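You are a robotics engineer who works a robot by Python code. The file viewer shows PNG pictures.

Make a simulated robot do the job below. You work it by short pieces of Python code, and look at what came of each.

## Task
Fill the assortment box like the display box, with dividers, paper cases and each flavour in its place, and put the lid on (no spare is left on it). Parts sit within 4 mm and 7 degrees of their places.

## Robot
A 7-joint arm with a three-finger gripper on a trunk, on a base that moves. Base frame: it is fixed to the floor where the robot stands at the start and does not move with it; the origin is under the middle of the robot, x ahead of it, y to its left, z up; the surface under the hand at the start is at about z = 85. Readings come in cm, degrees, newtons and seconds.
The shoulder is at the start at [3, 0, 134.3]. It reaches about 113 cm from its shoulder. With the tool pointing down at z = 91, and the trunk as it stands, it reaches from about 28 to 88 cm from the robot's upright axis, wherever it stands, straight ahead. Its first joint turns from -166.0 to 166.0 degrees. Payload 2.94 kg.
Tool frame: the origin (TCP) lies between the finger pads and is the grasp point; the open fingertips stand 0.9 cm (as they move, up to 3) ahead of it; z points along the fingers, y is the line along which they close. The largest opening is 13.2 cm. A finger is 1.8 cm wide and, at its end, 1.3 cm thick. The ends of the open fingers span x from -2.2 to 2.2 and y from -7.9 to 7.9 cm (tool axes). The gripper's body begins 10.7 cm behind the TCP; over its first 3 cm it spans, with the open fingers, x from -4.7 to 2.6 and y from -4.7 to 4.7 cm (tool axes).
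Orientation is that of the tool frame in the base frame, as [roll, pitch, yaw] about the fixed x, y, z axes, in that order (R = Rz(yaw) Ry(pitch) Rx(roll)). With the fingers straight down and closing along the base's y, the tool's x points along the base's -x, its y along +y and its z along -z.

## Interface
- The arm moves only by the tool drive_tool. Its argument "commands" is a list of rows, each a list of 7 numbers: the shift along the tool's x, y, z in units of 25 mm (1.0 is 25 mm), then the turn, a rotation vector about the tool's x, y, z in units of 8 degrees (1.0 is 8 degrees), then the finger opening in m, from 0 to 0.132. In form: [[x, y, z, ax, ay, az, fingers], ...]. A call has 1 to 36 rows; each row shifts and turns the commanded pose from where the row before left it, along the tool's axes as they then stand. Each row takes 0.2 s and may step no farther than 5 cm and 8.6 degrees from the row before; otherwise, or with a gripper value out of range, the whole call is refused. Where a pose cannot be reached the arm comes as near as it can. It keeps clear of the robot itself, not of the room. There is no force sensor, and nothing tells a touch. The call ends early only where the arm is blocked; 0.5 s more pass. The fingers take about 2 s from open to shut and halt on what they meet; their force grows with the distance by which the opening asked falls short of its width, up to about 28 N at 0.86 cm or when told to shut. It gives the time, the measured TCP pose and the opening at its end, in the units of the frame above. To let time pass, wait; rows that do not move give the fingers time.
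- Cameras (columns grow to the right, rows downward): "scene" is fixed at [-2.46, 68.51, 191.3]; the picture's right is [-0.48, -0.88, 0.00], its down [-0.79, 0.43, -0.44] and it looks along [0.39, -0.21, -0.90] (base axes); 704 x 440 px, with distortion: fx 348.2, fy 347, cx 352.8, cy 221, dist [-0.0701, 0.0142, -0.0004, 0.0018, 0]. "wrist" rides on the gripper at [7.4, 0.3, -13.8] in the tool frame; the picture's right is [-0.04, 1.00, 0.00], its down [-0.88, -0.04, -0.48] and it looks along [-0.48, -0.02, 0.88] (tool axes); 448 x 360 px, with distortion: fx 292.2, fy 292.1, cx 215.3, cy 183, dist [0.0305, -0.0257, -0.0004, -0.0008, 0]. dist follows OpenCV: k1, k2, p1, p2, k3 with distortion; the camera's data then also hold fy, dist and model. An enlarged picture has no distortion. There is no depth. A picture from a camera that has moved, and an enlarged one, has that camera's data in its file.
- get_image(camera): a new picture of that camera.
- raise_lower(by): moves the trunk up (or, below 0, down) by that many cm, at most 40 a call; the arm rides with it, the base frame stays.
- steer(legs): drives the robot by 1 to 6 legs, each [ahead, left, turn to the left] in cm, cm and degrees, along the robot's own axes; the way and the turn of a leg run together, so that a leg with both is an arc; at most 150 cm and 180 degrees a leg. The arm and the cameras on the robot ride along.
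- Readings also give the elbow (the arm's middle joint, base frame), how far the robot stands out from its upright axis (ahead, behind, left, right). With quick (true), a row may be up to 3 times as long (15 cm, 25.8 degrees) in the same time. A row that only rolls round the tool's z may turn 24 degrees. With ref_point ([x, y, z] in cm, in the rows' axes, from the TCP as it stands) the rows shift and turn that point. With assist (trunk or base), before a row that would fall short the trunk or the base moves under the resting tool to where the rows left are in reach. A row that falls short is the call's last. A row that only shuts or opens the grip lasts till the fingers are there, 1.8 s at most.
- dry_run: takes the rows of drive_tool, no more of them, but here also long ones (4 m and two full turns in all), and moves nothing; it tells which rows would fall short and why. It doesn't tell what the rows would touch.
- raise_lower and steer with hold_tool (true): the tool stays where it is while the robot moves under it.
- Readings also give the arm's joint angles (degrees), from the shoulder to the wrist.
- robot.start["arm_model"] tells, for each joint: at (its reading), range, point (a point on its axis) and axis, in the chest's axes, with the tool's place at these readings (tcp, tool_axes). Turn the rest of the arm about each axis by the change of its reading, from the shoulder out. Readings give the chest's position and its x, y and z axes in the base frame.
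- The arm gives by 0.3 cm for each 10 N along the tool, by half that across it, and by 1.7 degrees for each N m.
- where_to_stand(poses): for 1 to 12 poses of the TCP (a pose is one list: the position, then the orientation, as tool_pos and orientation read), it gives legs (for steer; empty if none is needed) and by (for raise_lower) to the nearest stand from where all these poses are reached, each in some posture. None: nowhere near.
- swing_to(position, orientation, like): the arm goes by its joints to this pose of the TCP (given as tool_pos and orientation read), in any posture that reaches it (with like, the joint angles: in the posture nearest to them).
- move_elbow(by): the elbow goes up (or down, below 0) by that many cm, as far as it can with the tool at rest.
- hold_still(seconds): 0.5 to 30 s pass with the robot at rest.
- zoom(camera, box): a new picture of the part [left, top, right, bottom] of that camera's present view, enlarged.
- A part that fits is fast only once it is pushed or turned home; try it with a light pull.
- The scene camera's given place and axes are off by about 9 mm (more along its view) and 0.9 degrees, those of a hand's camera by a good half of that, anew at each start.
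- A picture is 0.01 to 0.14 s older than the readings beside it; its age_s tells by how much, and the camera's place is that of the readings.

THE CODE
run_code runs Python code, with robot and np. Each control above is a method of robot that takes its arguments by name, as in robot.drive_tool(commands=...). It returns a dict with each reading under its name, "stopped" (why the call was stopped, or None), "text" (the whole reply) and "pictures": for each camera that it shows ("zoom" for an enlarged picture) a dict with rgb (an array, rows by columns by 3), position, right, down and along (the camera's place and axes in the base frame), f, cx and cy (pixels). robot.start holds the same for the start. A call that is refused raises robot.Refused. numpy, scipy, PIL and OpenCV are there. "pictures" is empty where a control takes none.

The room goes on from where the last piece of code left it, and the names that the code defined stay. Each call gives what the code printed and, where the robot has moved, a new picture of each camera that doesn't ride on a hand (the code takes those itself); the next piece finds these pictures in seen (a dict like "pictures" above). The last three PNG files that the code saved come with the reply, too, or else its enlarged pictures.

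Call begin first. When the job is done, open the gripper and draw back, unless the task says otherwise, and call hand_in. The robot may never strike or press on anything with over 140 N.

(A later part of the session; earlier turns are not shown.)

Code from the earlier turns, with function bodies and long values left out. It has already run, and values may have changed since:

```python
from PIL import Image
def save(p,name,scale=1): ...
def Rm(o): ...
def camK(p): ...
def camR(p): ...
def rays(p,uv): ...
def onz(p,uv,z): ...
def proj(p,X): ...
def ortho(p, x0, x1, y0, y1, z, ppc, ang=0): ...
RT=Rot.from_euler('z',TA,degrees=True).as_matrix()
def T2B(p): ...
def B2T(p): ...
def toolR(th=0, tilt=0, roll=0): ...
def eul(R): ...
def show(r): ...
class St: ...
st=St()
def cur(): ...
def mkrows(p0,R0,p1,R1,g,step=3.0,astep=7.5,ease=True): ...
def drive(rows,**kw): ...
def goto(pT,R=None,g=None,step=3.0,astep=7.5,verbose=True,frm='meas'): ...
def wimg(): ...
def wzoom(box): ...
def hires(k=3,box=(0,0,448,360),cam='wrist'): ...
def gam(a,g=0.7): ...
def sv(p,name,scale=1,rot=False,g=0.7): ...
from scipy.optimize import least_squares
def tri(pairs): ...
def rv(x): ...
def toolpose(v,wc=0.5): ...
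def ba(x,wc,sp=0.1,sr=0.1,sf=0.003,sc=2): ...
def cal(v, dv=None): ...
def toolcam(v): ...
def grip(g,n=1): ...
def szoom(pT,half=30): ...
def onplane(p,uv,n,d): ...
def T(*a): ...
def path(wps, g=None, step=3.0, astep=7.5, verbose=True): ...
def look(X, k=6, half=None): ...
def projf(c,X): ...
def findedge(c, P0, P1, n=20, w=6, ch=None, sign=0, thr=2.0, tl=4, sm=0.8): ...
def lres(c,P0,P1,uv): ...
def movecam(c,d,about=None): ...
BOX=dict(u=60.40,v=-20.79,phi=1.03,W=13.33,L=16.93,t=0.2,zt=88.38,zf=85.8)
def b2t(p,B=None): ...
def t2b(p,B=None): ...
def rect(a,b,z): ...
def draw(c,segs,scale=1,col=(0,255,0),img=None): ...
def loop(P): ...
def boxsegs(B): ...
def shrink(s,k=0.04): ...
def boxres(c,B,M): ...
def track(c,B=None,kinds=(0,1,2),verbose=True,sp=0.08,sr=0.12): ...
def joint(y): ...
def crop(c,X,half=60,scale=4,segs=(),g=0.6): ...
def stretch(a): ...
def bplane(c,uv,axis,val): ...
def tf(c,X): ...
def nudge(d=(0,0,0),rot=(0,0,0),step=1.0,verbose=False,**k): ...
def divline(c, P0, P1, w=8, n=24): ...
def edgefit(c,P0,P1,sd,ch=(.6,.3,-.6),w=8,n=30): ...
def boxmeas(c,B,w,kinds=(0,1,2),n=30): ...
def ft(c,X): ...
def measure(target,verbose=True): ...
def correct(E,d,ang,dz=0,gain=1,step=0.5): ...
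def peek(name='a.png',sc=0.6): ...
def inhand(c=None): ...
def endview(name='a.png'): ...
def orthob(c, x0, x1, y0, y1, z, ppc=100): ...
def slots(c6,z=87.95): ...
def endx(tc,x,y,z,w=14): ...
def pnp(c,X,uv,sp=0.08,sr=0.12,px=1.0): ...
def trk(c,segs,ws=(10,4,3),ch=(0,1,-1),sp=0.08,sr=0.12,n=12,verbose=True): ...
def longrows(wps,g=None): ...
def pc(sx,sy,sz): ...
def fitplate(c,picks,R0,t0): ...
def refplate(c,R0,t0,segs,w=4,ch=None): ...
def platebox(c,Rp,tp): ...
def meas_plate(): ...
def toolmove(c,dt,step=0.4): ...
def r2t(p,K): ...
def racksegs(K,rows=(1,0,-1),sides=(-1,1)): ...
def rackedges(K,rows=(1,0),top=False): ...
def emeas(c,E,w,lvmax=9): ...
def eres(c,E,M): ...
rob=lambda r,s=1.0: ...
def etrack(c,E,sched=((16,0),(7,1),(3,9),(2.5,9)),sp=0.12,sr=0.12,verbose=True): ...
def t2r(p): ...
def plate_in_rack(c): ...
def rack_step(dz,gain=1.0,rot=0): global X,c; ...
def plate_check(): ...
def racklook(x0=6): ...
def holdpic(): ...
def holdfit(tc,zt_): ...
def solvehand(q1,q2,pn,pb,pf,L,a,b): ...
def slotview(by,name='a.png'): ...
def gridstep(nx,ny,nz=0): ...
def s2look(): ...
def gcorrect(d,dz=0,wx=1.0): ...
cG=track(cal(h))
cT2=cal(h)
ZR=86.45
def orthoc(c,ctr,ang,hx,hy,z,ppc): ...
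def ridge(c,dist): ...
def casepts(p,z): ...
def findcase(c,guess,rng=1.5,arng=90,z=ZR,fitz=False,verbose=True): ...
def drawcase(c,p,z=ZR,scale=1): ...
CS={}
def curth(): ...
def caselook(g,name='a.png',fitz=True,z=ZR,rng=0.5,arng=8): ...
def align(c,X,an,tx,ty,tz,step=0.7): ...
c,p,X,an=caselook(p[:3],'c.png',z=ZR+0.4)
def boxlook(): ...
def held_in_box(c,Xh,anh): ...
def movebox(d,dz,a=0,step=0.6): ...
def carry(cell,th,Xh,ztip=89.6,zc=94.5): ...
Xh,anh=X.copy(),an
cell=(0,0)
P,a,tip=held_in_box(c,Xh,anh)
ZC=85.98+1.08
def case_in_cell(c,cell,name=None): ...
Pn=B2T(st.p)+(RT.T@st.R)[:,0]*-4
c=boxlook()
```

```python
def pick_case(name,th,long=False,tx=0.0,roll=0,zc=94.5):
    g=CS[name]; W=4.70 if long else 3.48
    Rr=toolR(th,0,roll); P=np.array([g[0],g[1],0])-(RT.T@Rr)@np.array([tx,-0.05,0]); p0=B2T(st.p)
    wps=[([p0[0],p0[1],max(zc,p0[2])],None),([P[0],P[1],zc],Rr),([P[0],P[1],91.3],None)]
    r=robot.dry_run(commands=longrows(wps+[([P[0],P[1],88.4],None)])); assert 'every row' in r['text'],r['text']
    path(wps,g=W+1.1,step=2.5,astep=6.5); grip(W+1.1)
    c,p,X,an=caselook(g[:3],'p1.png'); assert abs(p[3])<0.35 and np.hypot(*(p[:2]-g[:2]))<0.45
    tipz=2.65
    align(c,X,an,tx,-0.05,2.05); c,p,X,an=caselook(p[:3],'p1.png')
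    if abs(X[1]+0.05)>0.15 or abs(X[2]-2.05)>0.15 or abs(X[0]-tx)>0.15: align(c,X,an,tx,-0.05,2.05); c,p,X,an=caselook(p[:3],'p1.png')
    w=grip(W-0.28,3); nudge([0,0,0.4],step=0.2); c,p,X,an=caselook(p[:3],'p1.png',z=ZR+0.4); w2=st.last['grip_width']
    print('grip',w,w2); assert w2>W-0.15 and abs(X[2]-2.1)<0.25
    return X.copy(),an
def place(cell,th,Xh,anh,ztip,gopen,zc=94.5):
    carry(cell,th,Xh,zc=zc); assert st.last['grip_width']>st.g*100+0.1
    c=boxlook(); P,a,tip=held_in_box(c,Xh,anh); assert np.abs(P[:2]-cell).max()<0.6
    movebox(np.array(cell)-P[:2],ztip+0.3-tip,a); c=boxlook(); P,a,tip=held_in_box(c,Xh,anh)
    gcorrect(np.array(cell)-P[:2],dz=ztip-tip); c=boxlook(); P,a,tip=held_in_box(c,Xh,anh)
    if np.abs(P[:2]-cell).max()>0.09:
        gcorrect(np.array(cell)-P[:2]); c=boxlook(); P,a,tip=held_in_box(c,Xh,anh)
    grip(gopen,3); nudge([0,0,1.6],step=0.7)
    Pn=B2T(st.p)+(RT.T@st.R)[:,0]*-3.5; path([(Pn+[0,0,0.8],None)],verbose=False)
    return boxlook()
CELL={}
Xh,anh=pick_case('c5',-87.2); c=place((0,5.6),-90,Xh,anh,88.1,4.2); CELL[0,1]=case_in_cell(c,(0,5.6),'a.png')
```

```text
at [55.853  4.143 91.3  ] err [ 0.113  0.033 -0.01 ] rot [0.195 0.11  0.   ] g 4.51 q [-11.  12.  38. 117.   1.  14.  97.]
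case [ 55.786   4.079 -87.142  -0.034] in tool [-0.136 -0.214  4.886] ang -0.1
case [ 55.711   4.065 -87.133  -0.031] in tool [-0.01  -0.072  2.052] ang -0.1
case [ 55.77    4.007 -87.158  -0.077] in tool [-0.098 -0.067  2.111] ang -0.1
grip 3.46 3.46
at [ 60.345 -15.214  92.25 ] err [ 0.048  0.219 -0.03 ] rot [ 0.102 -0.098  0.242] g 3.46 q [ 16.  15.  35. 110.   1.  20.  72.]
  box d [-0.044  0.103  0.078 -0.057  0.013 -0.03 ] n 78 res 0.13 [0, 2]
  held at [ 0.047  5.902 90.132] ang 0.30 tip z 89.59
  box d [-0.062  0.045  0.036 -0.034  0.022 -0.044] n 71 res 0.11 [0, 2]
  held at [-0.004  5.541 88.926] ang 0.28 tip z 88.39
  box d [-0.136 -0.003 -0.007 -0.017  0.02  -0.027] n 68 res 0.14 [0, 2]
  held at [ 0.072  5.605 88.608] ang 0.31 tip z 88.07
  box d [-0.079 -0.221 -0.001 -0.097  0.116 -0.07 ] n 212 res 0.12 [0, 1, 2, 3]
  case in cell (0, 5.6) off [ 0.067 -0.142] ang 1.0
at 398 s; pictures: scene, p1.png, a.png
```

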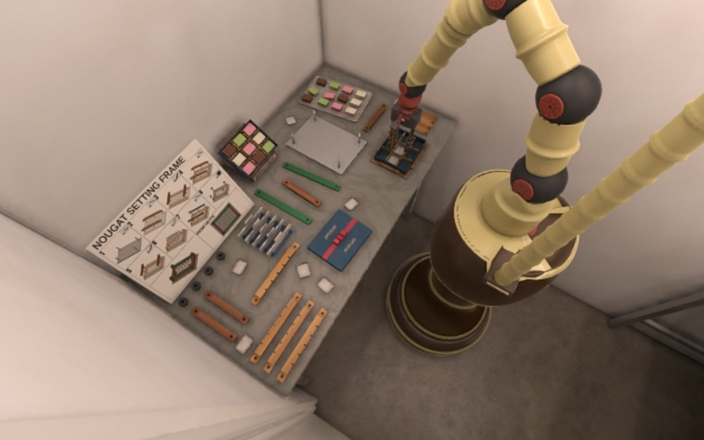

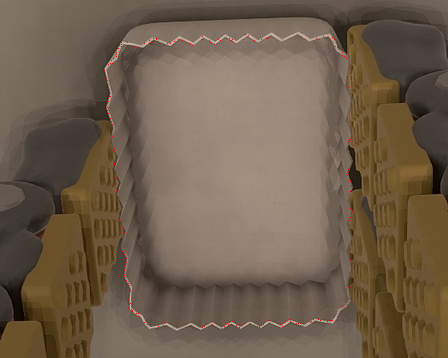

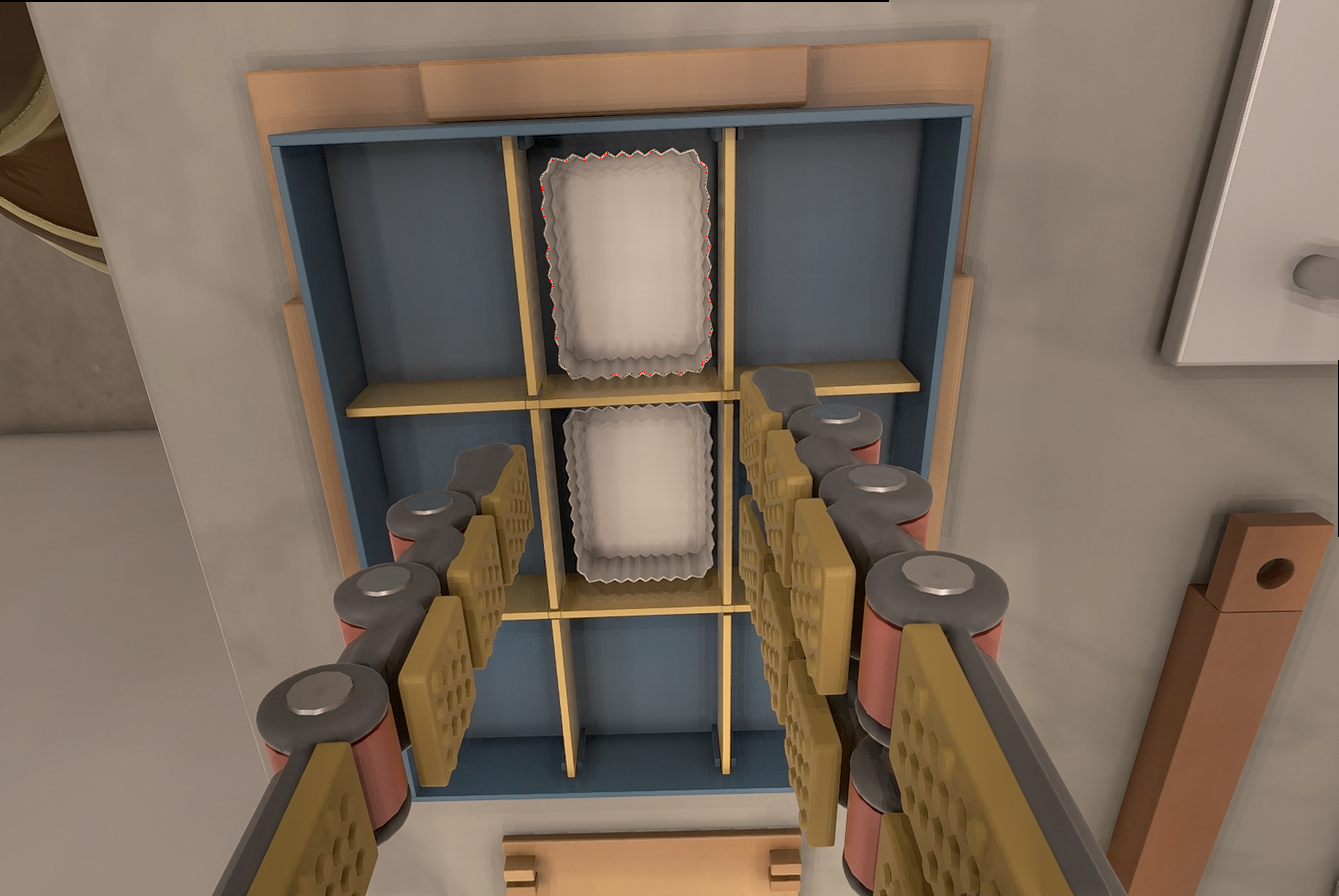

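```python
ZD=87.95
def divedge(c,axis,pos,lo,hi,w=6,n=24,side=None):
    cp=t2b(c['position']); sd=(1 if cp[axis]<pos else -1) if side is None else side
    P=np.zeros((2,3)); P[:,2]=ZD; P[:,axis]=pos+sd*0.095; P[:,1-axis]=(lo,hi); P=b2t(P); nrm=rv([0,0,BOX['phi']])[:,axis]*sd
    sg=np.sign(lres(c,*P,projf(c,[P.mean(0)-0.05*nrm]))[0]); return findedge(c,*P,n,w,ch=(1,0,-1),sign=sg,thr=4),sd
for axis,pos,lo,hi in ((1,2.81,-6,6),(1,-2.76,-6,6),(0,-2.17,-8,8),(0,2.205,-8,8)):
    for cc in (c,cG):
        e,sd=divedge(cc,axis,pos,lo,hi); X=t2b(onz(cc,e[:,1:],ZD)); f=least_squares(lambda p:(p[0]+p[1]*X[:,1-axis]-X[:,axis]+sd*.095)/0.005,[pos,0],loss='cauchy').x
        print(axis,pos,f,len(e))
```

```text
1 2.81 [2.808 0.01 ] 21
1 2.81 [2.809 0.011] 24
1 -2.76 [-2.774  0.006] 13
1 -2.76 [-2.765  0.007] 24
0 -2.17 [-2.198  0.   ] 24
0 -2.17 [-2.171 -0.   ] 24
0 2.205 [ 2.182 -0.   ] 24
0 2.205 [ 2.201 -0.   ] 18
at 398 s; pictures: none, as the robot has not moved
```

```python
DIV=[(1,2.81,0.010,6.0),(1,-2.768,0.0065,6.0),(0,-2.18,0,8.0),(0,2.195,0,8.0)]
def divsegs(B):
    S=[]
    for axis,pos,sl,hl in DIV:
        for sd in (-1,1):
            P=np.zeros((2,3)); P[:,2]=ZD; P[:,1-axis]=(-hl,hl); P[:,axis]=pos+sd*0.095+sl*P[:,1-axis]; S.append(b2t(P,B))
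    return S
_boxsegs0=boxsegs; _boxmeas0=boxmeas
def boxsegs(B): return (*_boxsegs0(B),divsegs(B))
def boxmeas(c,B,w,kinds=(0,1,2),n=30):
    M=_boxmeas0(c,B,w,tuple(k for k in kinds if k<2) if getattr(st,'filled',True) else kinds,n); cp=t2b(c['position'],B); S=divsegs(B)
    if getattr(st,'usediv',True):
        for i,(axis,pos,sl,hl) in enumerate(DIV):
            sd=1 if cp[axis]<pos else -1; j=2*i+(sd>0); P=S[j]; nrm=rv([0,0,B['phi']])[:,axis]*sd
            sg=np.sign(lres(c,*P,projf(c,[P.mean(0)-0.05*nrm]))[0]); e=findedge(c,*P,n,w,ch=(.3,.7,-1),sign=sg,thr=4)
            if len(e): M.append((3,j,e[:,1:]))
    return M
def boxlook():
    h=hires(3,(0,0,448,300)); c=track(cal(h),verbose=False,sp=0.12); st.c=c; r=boxres(c,BOX,c['M'])
    print('  box d',c['d'],'n',len(r),'res %.2f'%np.median(np.abs(r)),sorted({j for kd,j,uv in c['M'] if len(uv)>4 and kd<3}),[len(uv) for kd,j,uv in c['M'] if kd==3]); return c
BOX['v']+=0.12; BOX['u']+=0.07
Xh,anh=pick_case('c4',77.3-180); c=place((0,-5.6),-90,Xh,anh,88.1,4.2); CELL[0,-1]=case_in_cell(c,(0,-5.6),'a.png')
```

```text
at [63.962  8.819 91.3  ] err [-0.022  0.049  0.1  ] rot [0.022 0.098 0.2  ] g 4.52 q [-15.  19.  35. 104.   0.  21. 117.]
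case [63.777  8.83  77.619  0.02 ] in tool [-0.154 -0.144  4.952] ang -0.2
case [63.826  8.768 77.629 -0.033] in tool [-0.039 -0.051  2.044] ang -0.2
case [63.833  8.911 77.588 -0.182] in tool [-0.04  -0.06   2.115] ang -0.2
grip 3.48 3.48
at [ 60.615 -26.351  92.25 ] err [ 0.227  0.092 -0.04 ] rot [ 0.297  0.205 -0.157] g 3.48 q [ 28.  18.  35. 102.   0.  24.  60.]
  box d [-0.02  -0.009 -0.036 -0.115  0.197  0.049] n 160 res 0.19 [0, 2, 3] [11, 30, 15, 13]
  held at [ 0.255 -5.544 90.03 ] ang 0.15 tip z 89.49
  box d [ 0.102 -0.082 -0.099 -0.157  0.181  0.055] n 168 res 0.17 [0, 2, 3] [7, 30, 14, 11]
  held at [-0.029 -5.554 89.002] ang 0.14 tip z 88.47
  box d [-0.022 -0.091  0.046 -0.061  0.185  0.016] n 169 res 0.20 [0, 2, 3] [7, 30, 16, 11]
  held at [-0.099 -5.516 88.615] ang 0.13 tip z 88.08
  box d [ 0.079 -0.069  0.019 -0.104  0.179 -0.002] n 163 res 0.15 [0, 2, 3] [3, 30, 14, 11]
  held at [ 0.003 -5.609 88.641] ang 0.12 tip z 88.11
  box d [ 0.076 -0.163  0.034  0.078  0.216 -0.054] n 162 res 0.28 [0, 2, 3] [30, 14, 14]
  case in cell (0, -5.6) off [0.07  0.028] ang 0.1
at 420 s; pictures: scene, p1.png, a.png
```

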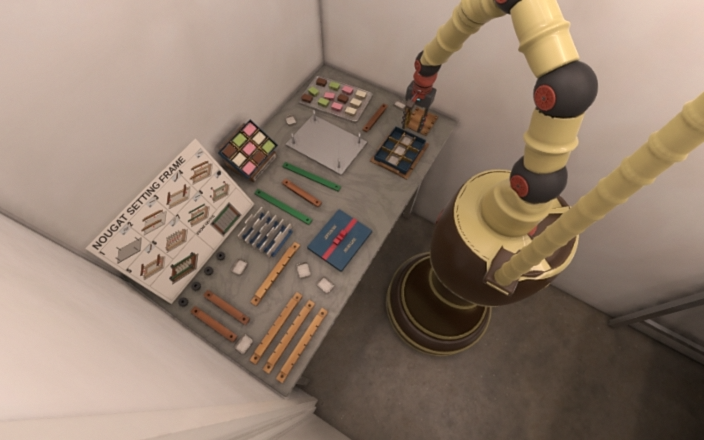

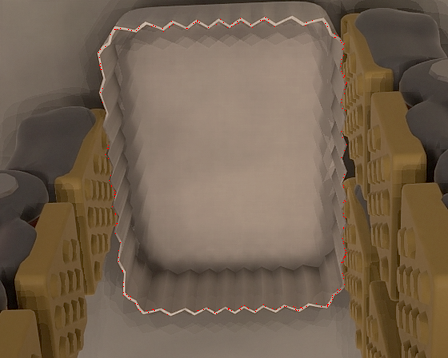

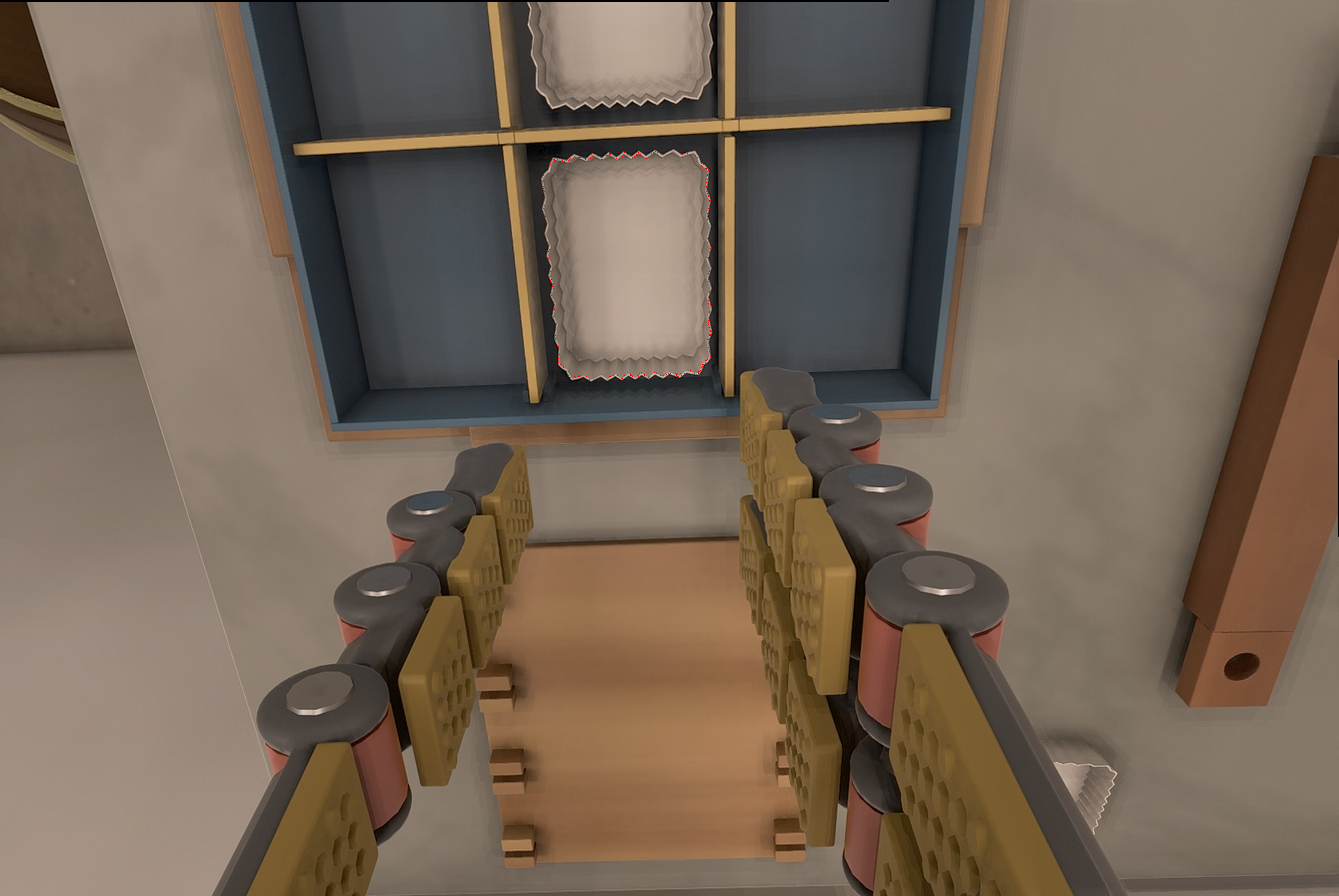

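```python
Xh,anh=pick_case('c1',-94.65,long=True,tx=-0.35); c=place((4.4,0),0,Xh,anh,88.1,5.4); CELL[1,0]=case_in_cell(c,(4.4,0),'a.png')
```

```text
at [ 72.424 -42.369  91.3  ] err [ 0.083  0.275 -0.16 ] rot [ 0.1   -0.008  0.05 ] g 5.86 q [36. 40. 25. 75.  0. 41. 59.]
case [ 72.363 -42.755  -4.643  -0.027] in tool [-0.554 -0.22   4.747] ang -0.0
case [ 72.304 -42.754  -4.664  -0.013] in tool [-0.343 -0.002  2.093] ang -0.0
case [ 72.386 -42.752  -4.562  -0.023] in tool [-0.37  -0.058  2.134] ang -0.1
grip 4.64 4.64
at [ 64.481 -20.661  92.25 ] err [0.149 0.182 0.03 ] rot [0.498 0.11  0.142] g 4.64 q [ 21.  18.  36. 100.   1.  26. -23.]
  box d [-0.068 -0.041  0.01   0.13  -0.137  0.002] n 208 res 0.09 [1, 2, 3] [17, 21, 30, 30]
  held at [ 4.483  0.232 90.086] ang 0.23 tip z 89.57
  box d [-0.1   -0.018  0.021  0.073 -0.088 -0.032] n 222 res 0.12 [1, 2, 3] [17, 19, 29, 27]
  held at [ 4.345 -0.013 88.988] ang 0.22 tip z 88.47
  box d [ 0.001 -0.057  0.035  0.06  -0.082 -0.045] n 219 res 0.14 [1, 2, 3] [15, 19, 29, 27]
  held at [ 4.374  0.02  88.608] ang 0.23 tip z 88.09
  box d [ 0.032 -0.014 -0.032  0.08   0.001 -0.007] n 186 res 0.21 [1, 2, 3] [17, 17, 30]
  case in cell (4.4, 0) off [-0.099  0.057] ang 0.9
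at 440 s; pictures: scene, p1.png, a.png
```

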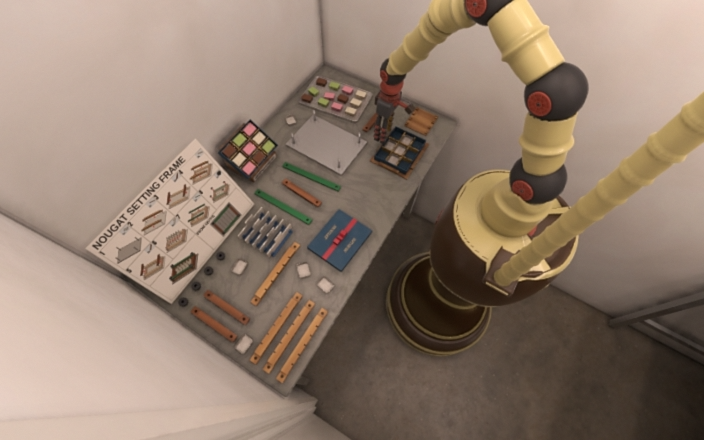

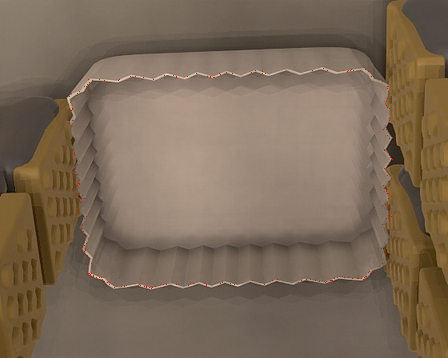

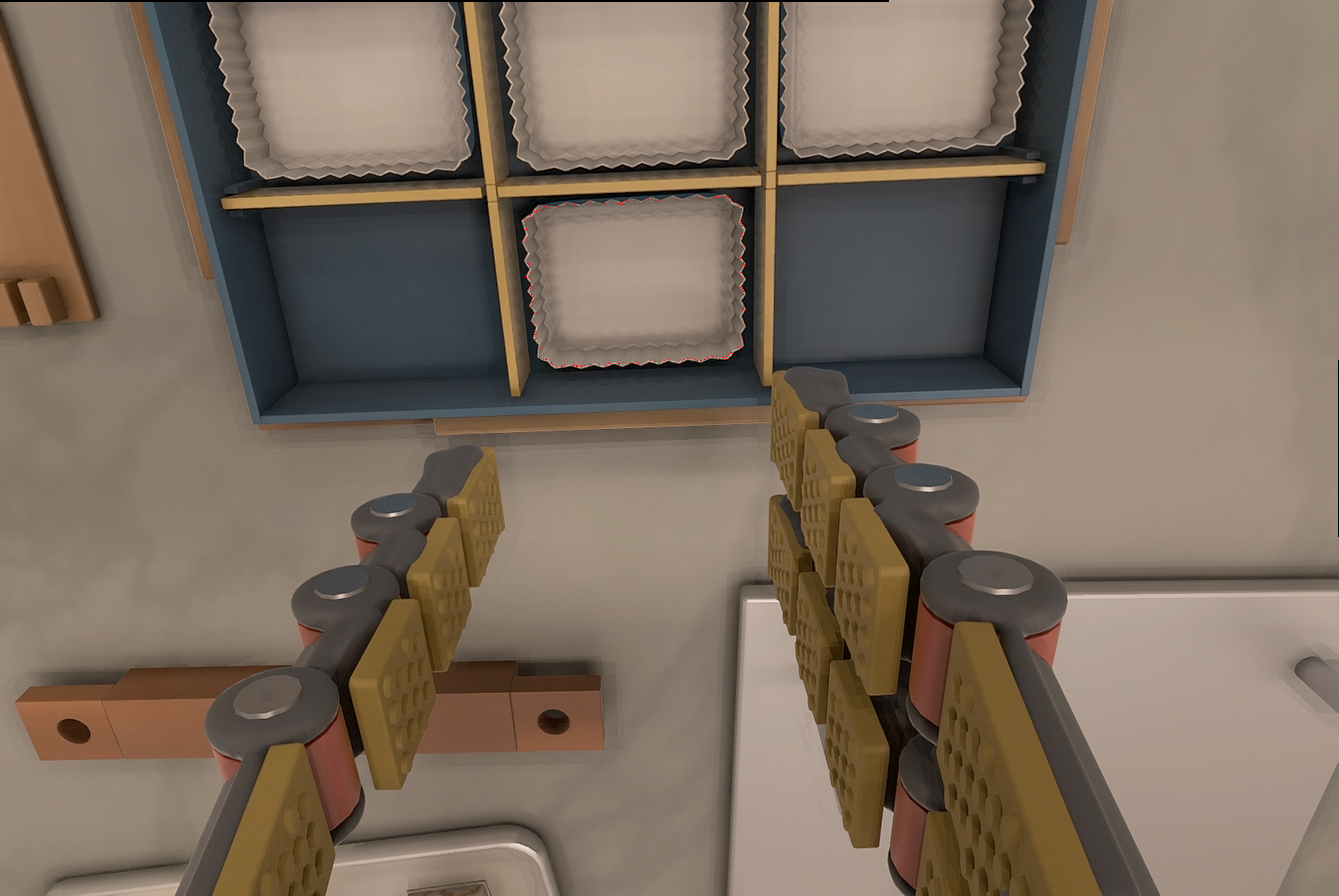

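```python
Xh,anh=pick_case('c7',-8.9); c=place((-4.4,5.6),-90,Xh,anh,88.62,4.2); CELL[-1,1]=case_in_cell(c,(-4.4,5.6),'a.png')
```

```text
at [55.142 38.217 91.3  ] err [0.064 0.162 0.08 ] rot [ 0.13   0.182 -0.1  ] g 4.63 q [-48.  25.  34.  91.   0.  29.  57.]
case [55.164 38.15  -8.941 -0.04 ] in tool [-0.06  -0.297  5.043] ang -0.1
case [55.147 38.127 -8.984  0.082] in tool [ 0.057 -0.105  2.023] ang -0.1
case [55.17  38.116 -8.555 -0.118] in tool [ 0.002 -0.059  2.094] ang -0.4
grip 3.49 3.49
at [ 56.01  -15.276  92.25 ] err [0.023 0.108 0.   ] rot [ 0.102 -0.098  0.042] g 3.49 q [ 18.   8.  42. 112.   1.  18.  70.]
  box d [ 0.009 -0.121 -0.057 -0.084  0.11  -0.101] n 181 res 0.10 [0, 1, 2] [10, 14, 18, 11]
  held at [-4.319  5.647 90.134] ang 0.34 tip z 89.58
  box d [-0.002 -0.085 -0.02  -0.095  0.094 -0.07 ] n 179 res 0.10 [0, 1, 2] [9, 14, 15, 10]
  held at [-4.468  5.558 89.532] ang 0.35 tip z 88.98
  box d [ 0.011 -0.074 -0.019 -0.118  0.095 -0.005] n 174 res 0.11 [0, 1, 2] [9, 14, 13, 10]
  held at [-4.463  5.689 89.194] ang 0.33 tip z 88.64
  box d [-0.028 -0.035  0.035 -0.133  0.014 -0.068] n 261 res 0.11 [0, 1, 2, 3] [26, 14, 29, 14]
  case in cell (-4.4, 5.6) off [0.069 0.073] ang -0.7
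at 465 s; pictures: scene, p1.png, a.png
```

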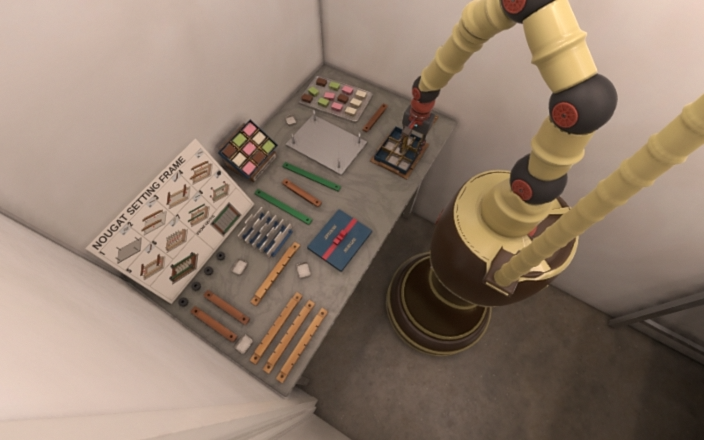

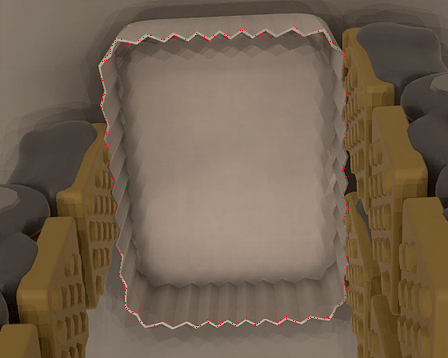

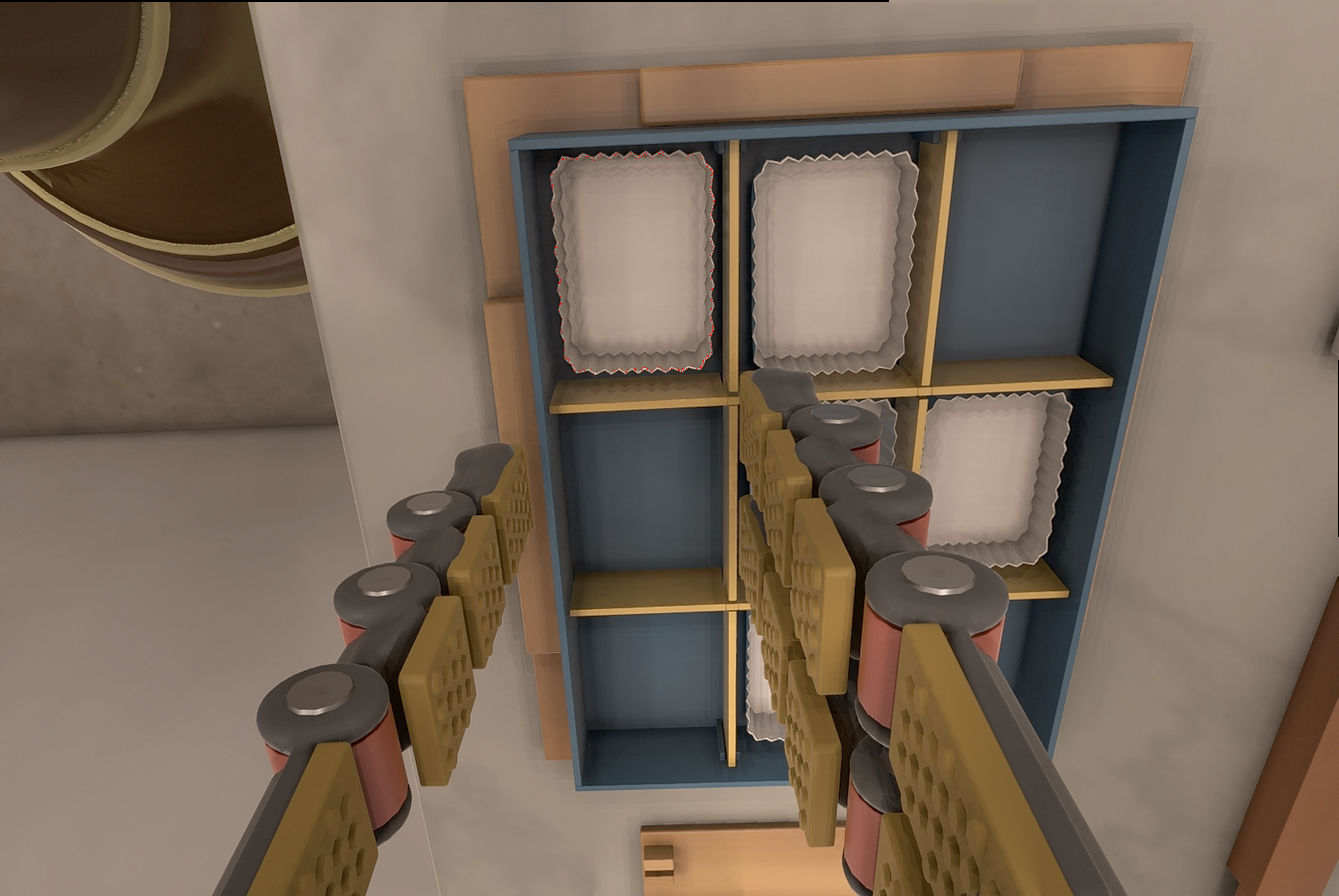

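```python
Xh,anh=pick_case('c6',-39.4); c=place((4.4,5.6),-90,Xh,anh,88.62,4.2); CELL[1,1]=case_in_cell(c,(4.4,5.6),'a.png')
```

```text
at [63.763 37.968 91.3  ] err [-0.088  0.221  0.14 ] rot [ 0.154 -0.127 -0.1  ] g 4.51 q [-42.  31.  32.  82.   0.  35.  82.]
case [ 63.631  37.826 -39.387  -0.08 ] in tool [-0.103 -0.292  5.066] ang -0.1
case [ 63.686  37.903 -39.404  -0.025] in tool [ 0.039 -0.14   2.101] ang -0.2
case [ 63.798  37.886 -39.391  -0.04 ] in tool [-0.042 -0.061  2.056] ang -0.2
grip 3.47 3.47
at [ 64.809 -15.07   92.25 ] err [ 0.279  0.146 -0.03 ] rot [0.1   0.002 0.242] g 3.47 q [ 14.  15.  39. 100.   0.  25.  74.]
  box d [-0.009 -0.053  0.007 -0.031  0.296 -0.075] n 199 res 0.23 [0, 1, 2] [13, 20, 16, 24]
  held at [ 4.606  5.731 90.211] ang 0.32 tip z 89.62
  box d [ 0.072 -0.066  0.073  0.046  0.301 -0.134] n 186 res 0.23 [0, 1, 2] [12, 20, 16, 21]
  held at [ 4.382  5.602 89.577] ang 0.32 tip z 88.98
  box d [-0.011 -0.026  0.014 -0.033  0.292 -0.115] n 187 res 0.22 [0, 1, 2] [14, 19, 15, 21]
  held at [ 4.324  5.583 89.142] ang 0.33 tip z 88.55
  box d [-0.018 -0.014 -0.006 -0.133  0.194 -0.081] n 285 res 0.15 [0, 1, 2, 3] [30, 19, 17, 30]
  case in cell (4.4, 5.6) off [-0.059 -0.048] ang 0.4
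at 490 s; pictures: scene, p1.png, a.png
```

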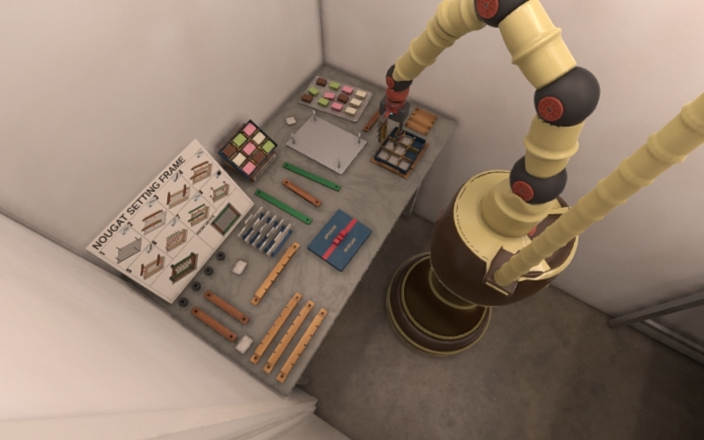

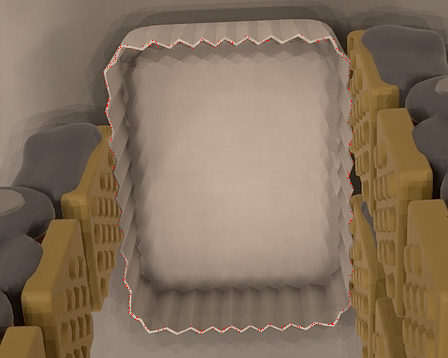

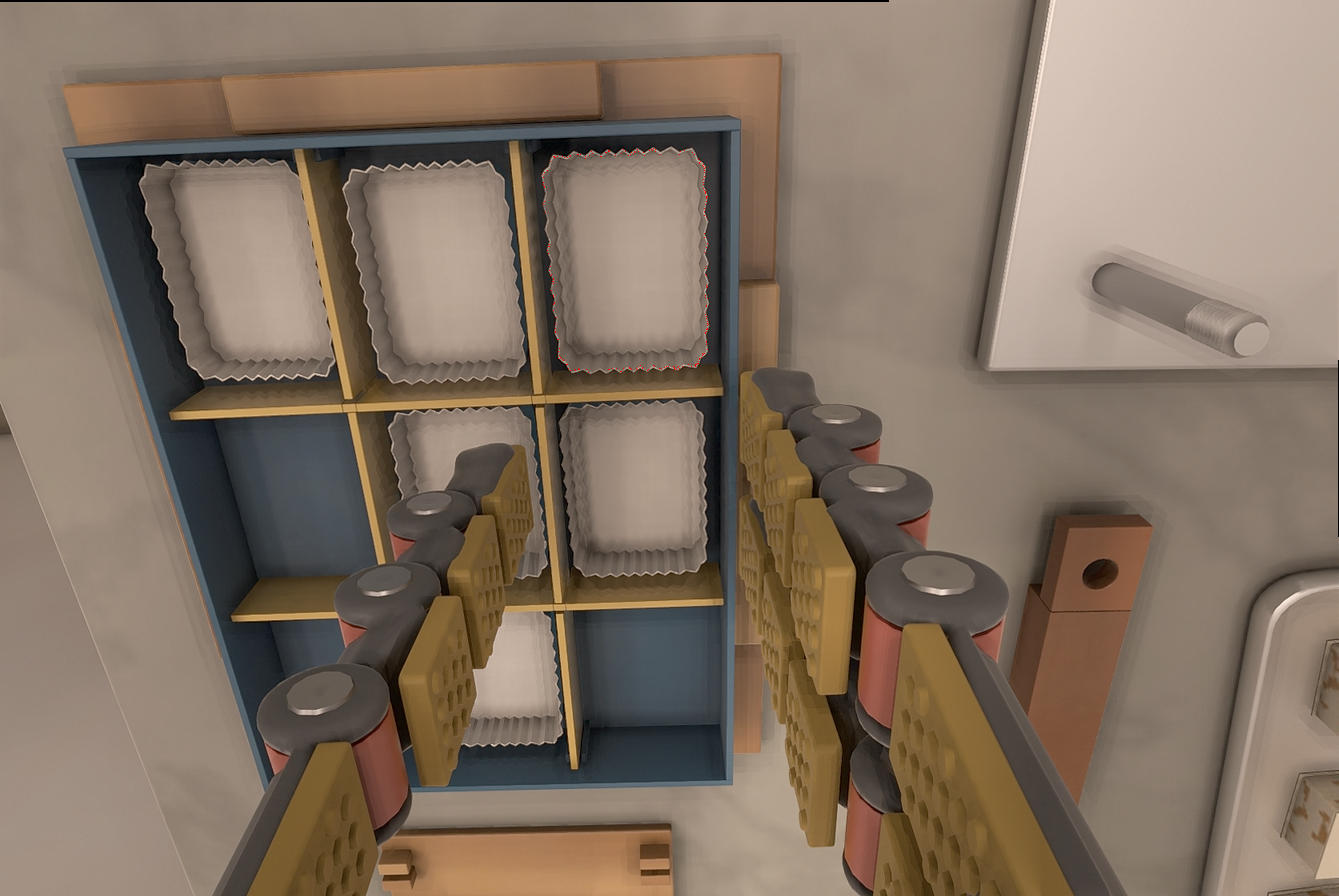

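```python
Xh,anh=pick_case('c9',-0.4,long=True,tx=0.35); c=place((-4.4,0),0,Xh,anh,88.1,5.4); CELL[-1,0]=case_in_cell(c,(-4.4,0),'a.png')
```

```text
at [65.479 66.044 91.3  ] err [-0.07   0.069  0.38 ] rot [ 0. -0.  0.] g 5.81 q [-56.  69.   9.  36.   0.  66.  56.]
case [65.165 65.923 89.513 -0.022] in tool [ 0.224 -0.218  5.189] ang 0.1
case [65.147 65.959 89.461  0.062] in tool [ 0.278 -0.051  2.058] ang 0.1
case [65.15  66.034 89.845 -0.108] in tool [ 0.316 -0.061  2.09 ] ang -0.2
grip 4.65 4.65
at [ 56.369 -20.808  92.25 ] err [0.152 0.184 0.03 ] rot [0.098 0.102 0.242] g 4.65 q [ 25.   8.  43. 108.   0.  21. -26.]
  box d [ 0.008  0.014  0.077  0.047 -0.131 -0.054] n 203 res 0.13 [0, 1, 2, 3] [17, 23, 6, 16]
  held at [-4.254  0.165 90.281] ang 0.42 tip z 89.72
  box d [ 0.002  0.002  0.044 -0.059 -0.164 -0.011] n 212 res 0.15 [0, 1, 2, 3] [17, 23, 16, 15]
  held at [-4.451  0.032 88.96 ] ang -0.11 tip z 88.40
  box d [-0.032 -0.062  0.005 -0.038 -0.227 -0.031] n 216 res 0.13 [0, 1, 2, 3] [16, 23, 15, 15]
  held at [-4.402 -0.035 88.688] ang -0.10 tip z 88.13
  box d [ 0.043 -0.01  -0.032  0.085 -0.089  0.01 ] n 261 res 0.16 [0, 1, 2, 3] [30, 30, 30, 15]
  case in cell (-4.4, 0) off [-0.055 -0.009] ang 0.5
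at 521 s; pictures: scene, p1.png, a.png
```

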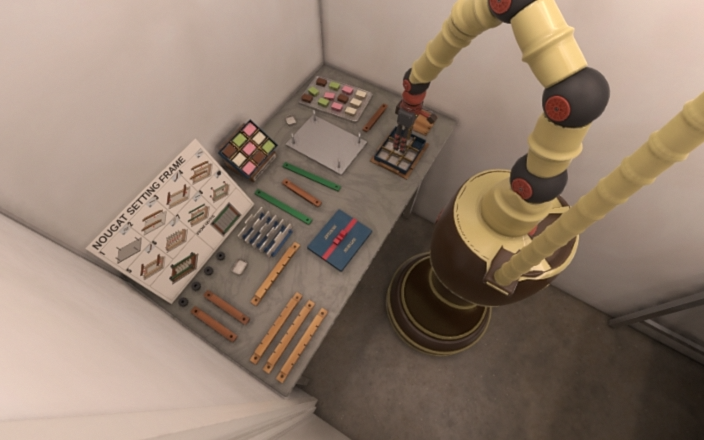

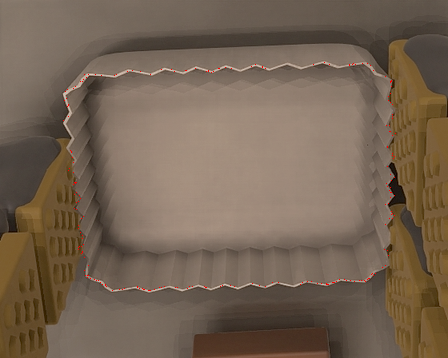

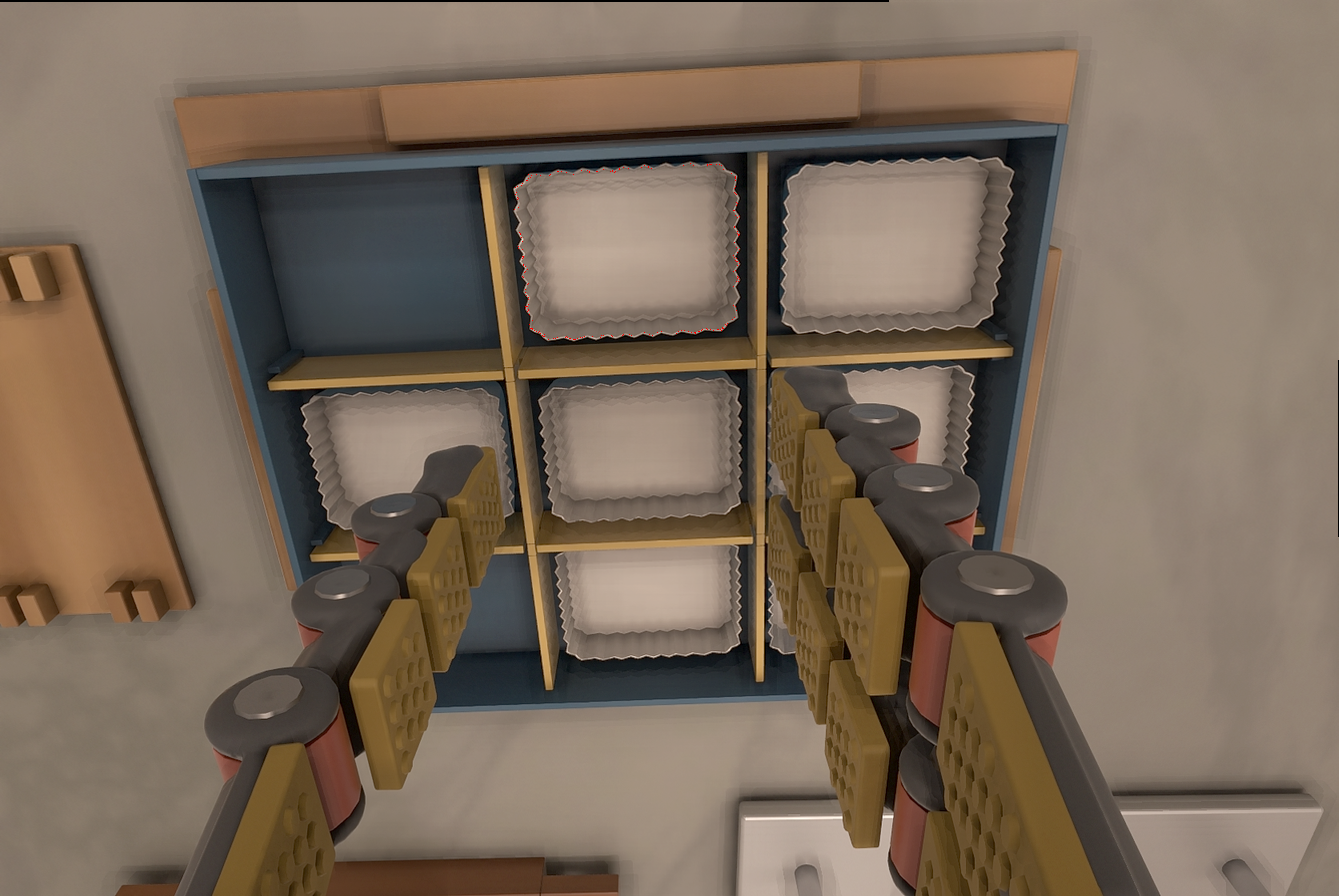

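```python
Xh,anh=pick_case('c8',-82.1,zc=99); c=place((-4.4,-5.6),-90,Xh,anh,88.62,4.2,zc=99); CELL[-1,-1]=case_in_cell(c,(-4.4,-5.6),'a.png')
```

```text
at [81.812 48.269 91.3  ] err [-0.133  0.044  0.35 ] rot [0.099 0.014 0.1  ] g 4.61 q [-39.  63.  13.  42.   0.  61. 121.]
case [ 81.729  48.089 -81.994   0.021] in tool [-0.276 -0.024  5.182] ang -0.0
case [ 81.75   48.153 -81.978   0.055] in tool [ 0.05  -0.062  2.02 ] ang 0.0
case [ 81.766  48.154 -81.989   0.072] in tool [-0.017 -0.061  2.016] ang -0.0
grip 3.49 3.49
at [ 56.218 -26.455  92.25 ] err [0.114 0.005 0.16 ] rot [0.196 0.204 0.043] g 3.49 q [ 32.  11.  43. 104.   0.  22.  57.]
  box d [-0.012 -0.102 -0.034 -0.072  0.068  0.03 ] n 157 res 0.16 [0, 2, 3] [30, 12, 20]
  held at [-4.298 -5.596 90.384] ang 0.02 tip z 89.75
  box d [ 0.03  -0.063 -0.027 -0.008 -0.004 -0.049] n 151 res 0.14 [0, 2, 3] [30, 13, 19]
  held at [-4.309 -5.627 89.518] ang 0.02 tip z 88.88
  box d [ 0.05  -0.103 -0.039 -0.02   0.003 -0.046] n 167 res 0.16 [0, 2, 3] [30, 11, 20]
  held at [-4.425 -5.519 89.239] ang 0.01 tip z 88.60
  box d [-0.032 -0.048  0.033  0.057 -0.115  0.006] n 161 res 0.20 [0, 2, 3] [30, 14, 13]
  case in cell (-4.4, -5.6) off [0.044 0.13 ] ang 1.3
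at 554 s; pictures: scene, p1.png, a.png
```

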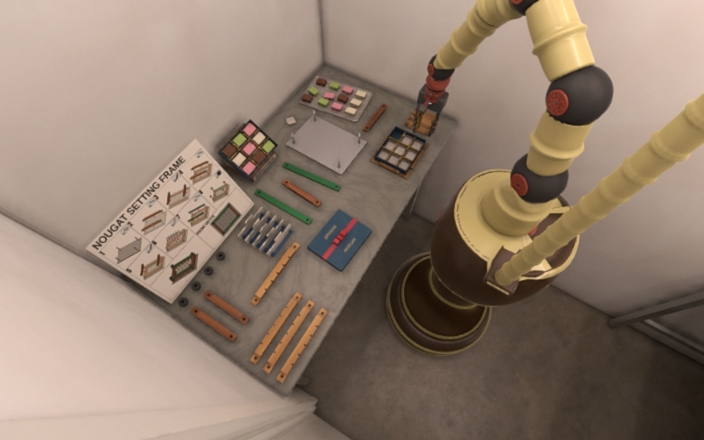

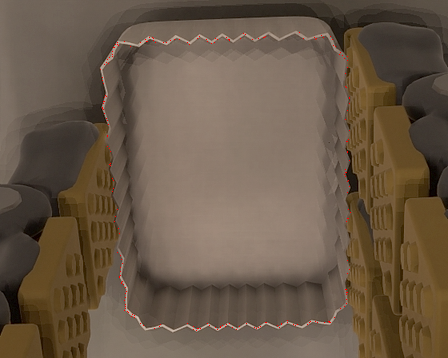

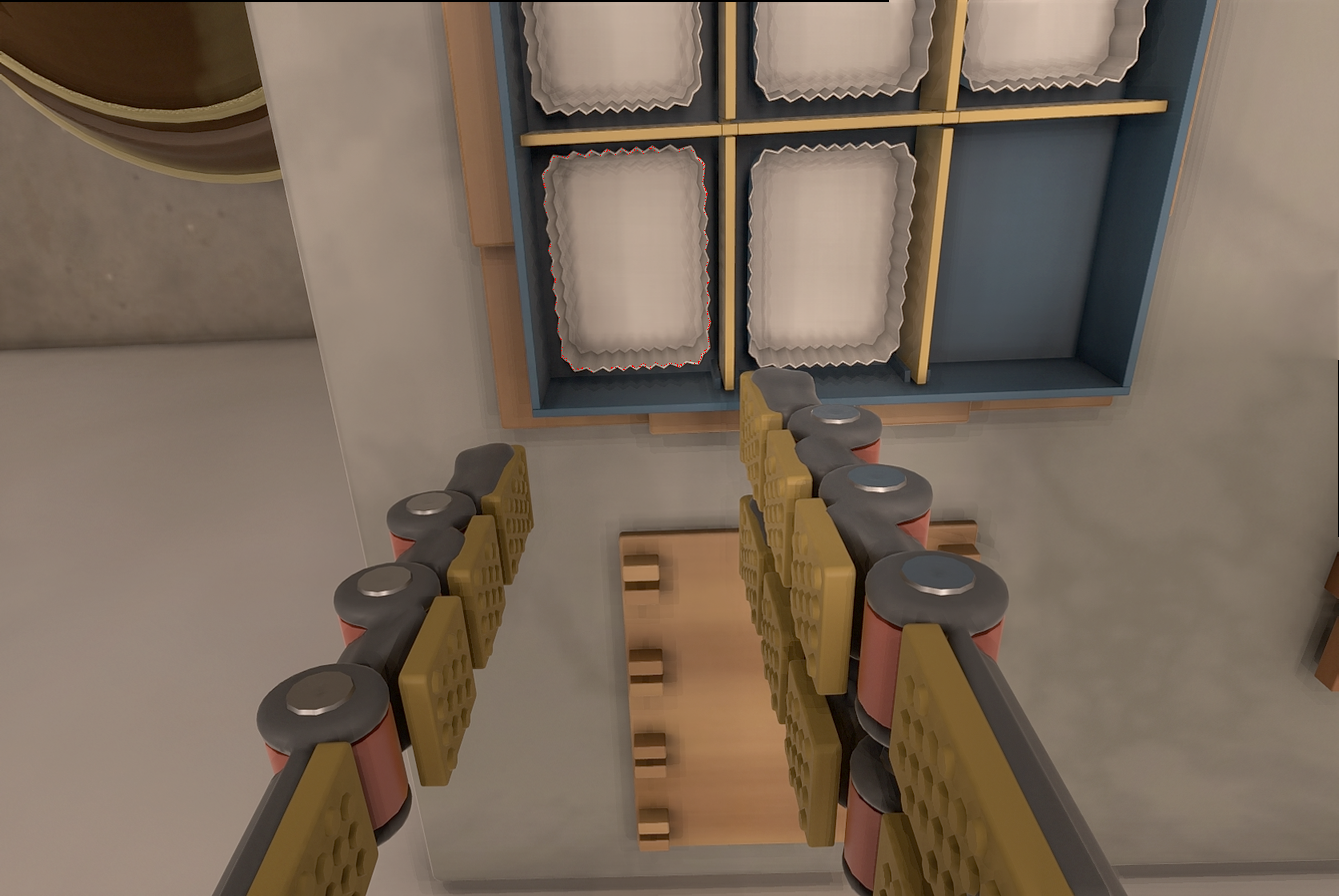

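```python
path([([68,-22,98],toolR(-34))])
r=robot.steer(legs=[[5.5,-10,0]],hold_tool=True); st.last=r; print(r['text']); st.p,st.R=cur()
print(B2T([*r['robot x, y, heading'][:2],0]))
path([([61,-21,96],toolR(0))],g=8); c=boxlook(); peek('a.png',0.8)
r=robot.dry_run(commands=longrows([([105.4,-10.9,97],toolR(-34)),([105.4,-10.9,88.4],None),([106.2,-23.9,97],toolR(9)),([106.2,-23.9,89],None)])); print(r['text'])
```

```text
at [ 68. -22.  98.] err [0.2   0.107 0.19 ] rot [ 0.389  0.22  -0.001] g 4.23 q [21. 15. 36. 94.  0. 35. 13.]
t: 559.1
tool_pos: [69.87, 15.42, 98.3]
orientation: [179.8, -0.4, 175.9]
grip_width: 4.23
joint angles: [11.1, 5.9, 39.3, 105.3, 0.7, 29.5, 22.2]
elbow: [47.2, 7.24, 159.41]
trunk travel left (down, up): [-30.5, 23.5]
robot x, y, heading: [24.53, -0.52, 29.9]
stands out: [53.6, 29.2, 29.7, 27.0]
chest position: [24.68, -0.66, 124.06]
chest axes: [[0.8673, 0.4977, -0.0039], [-0.4978, 0.8673, -0.0004], [0.0032, 0.0022, 1.0]]
[ 20.984 -12.715   0.   ]
at [ 61. -21.  96.] err [-0.149 -0.103 -0.08 ] rot [-0.2 -0.1 -0. ] g 8.06 q [ 12.   0.  44. 114.  -0.  22. -12.]
  box d [-0.012  0.013 -0.063  0.122 -0.063 -0.069] n 273 res 0.16 [0, 1, 2, 3] [30, 30, 30, 21]
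every row is in reach
at 562 s; pictures: scene, a.png
```

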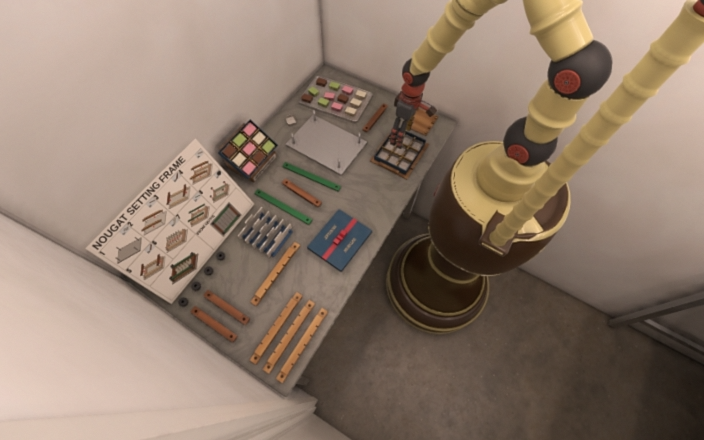

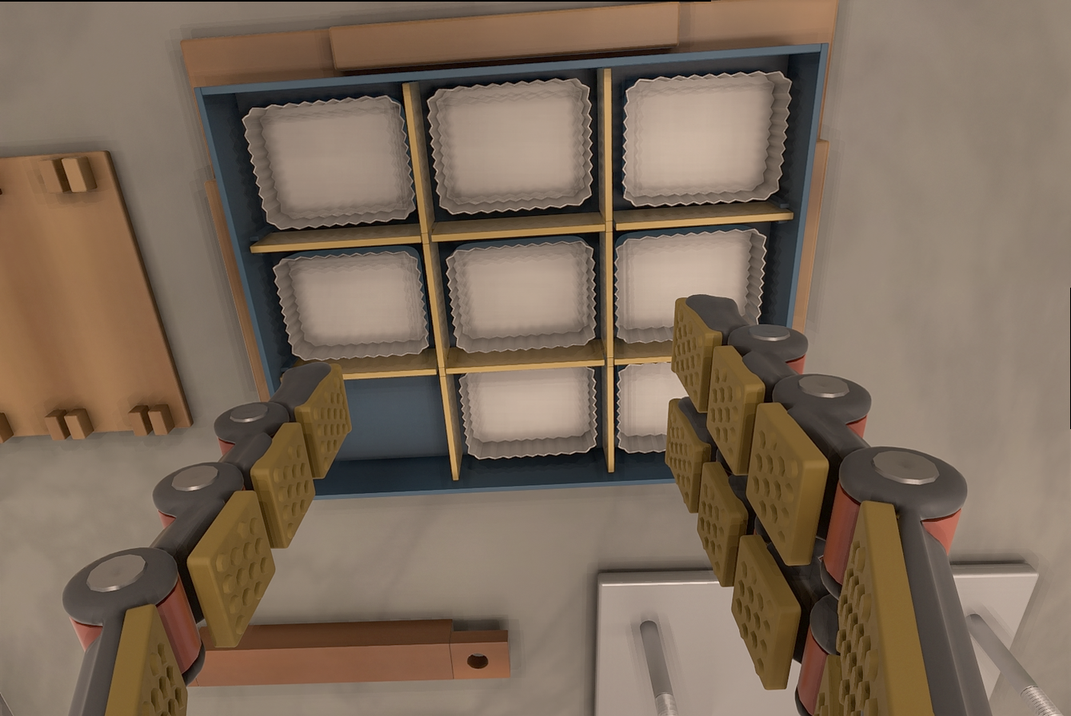

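```python
print('back edge',onz(cT2,[(240,800),(1085,770)],85.37))
Xh,anh=pick_case('c2',-33.9,zc=98); c=place((4.4,-5.6),-90,Xh,anh,88.62,4.2,zc=98); CELL[1,-1]=case_in_cell(c,(4.4,-5.6),'a.png')
```

```text
back edge [[113.614 -46.744  85.37 ]
 [113.275 -14.689  85.37 ]]
at [105.462 -10.866  91.3  ] err [ 0.165 -0.143 -0.06 ] rot [-0.223 -0.332  0.1  ] g 4.5 q [-2. 63. 14. 41. -0. 60. 35.]
case [105.358 -11.078 -34.054  -0.036] in tool [ 0.147 -0.198  4.825] ang 0.2
case [105.28  -11.052 -34.076   0.019] in tool [0.018 0.086 2.114] ang 0.2
case [105.317 -11.029 -33.738  -0.072] in tool [-0.016 -0.06   2.151] ang -0.0
grip 3.46 3.46
at [ 65.016 -26.294  92.25 ] err [-0.075 -0.126 -0.24 ] rot [-0.006  0.3    0.242] g 3.46 q [ 18.  10.  44. 105.  -0.  22.  71.]
  box d [ 0.057 -0.092  0.078 -0.044  0.355 -0.111] n 161 res 0.22 [0, 2, 3] [5, 30, 20, 16]
  held at [ 4.359 -5.784 89.94 ] ang 0.18 tip z 89.44
  box d [ 0.004  0.043 -0.001 -0.092  0.346 -0.13 ] n 169 res 0.25 [0, 2, 3] [14, 30, 20, 15]
  held at [ 4.436 -5.568 89.452] ang 0.18 tip z 88.95
  box d [ 0.003 -0.02  -0.152 -0.08   0.356 -0.123] n 169 res 0.19 [0, 2, 3] [10, 30, 20, 15]
  held at [ 4.445 -5.638 89.18 ] ang 0.16 tip z 88.68
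  box d [-0.001 -0.089 -0.001  0.05   0.358 -0.148] n 174 res 0.18 [0, 2, 3] [30, 14, 14]
  case in cell (4.4, -5.6) off [0.018 0.062] ang 1.7
at 586 s; pictures: scene, p1.png, a.png
```

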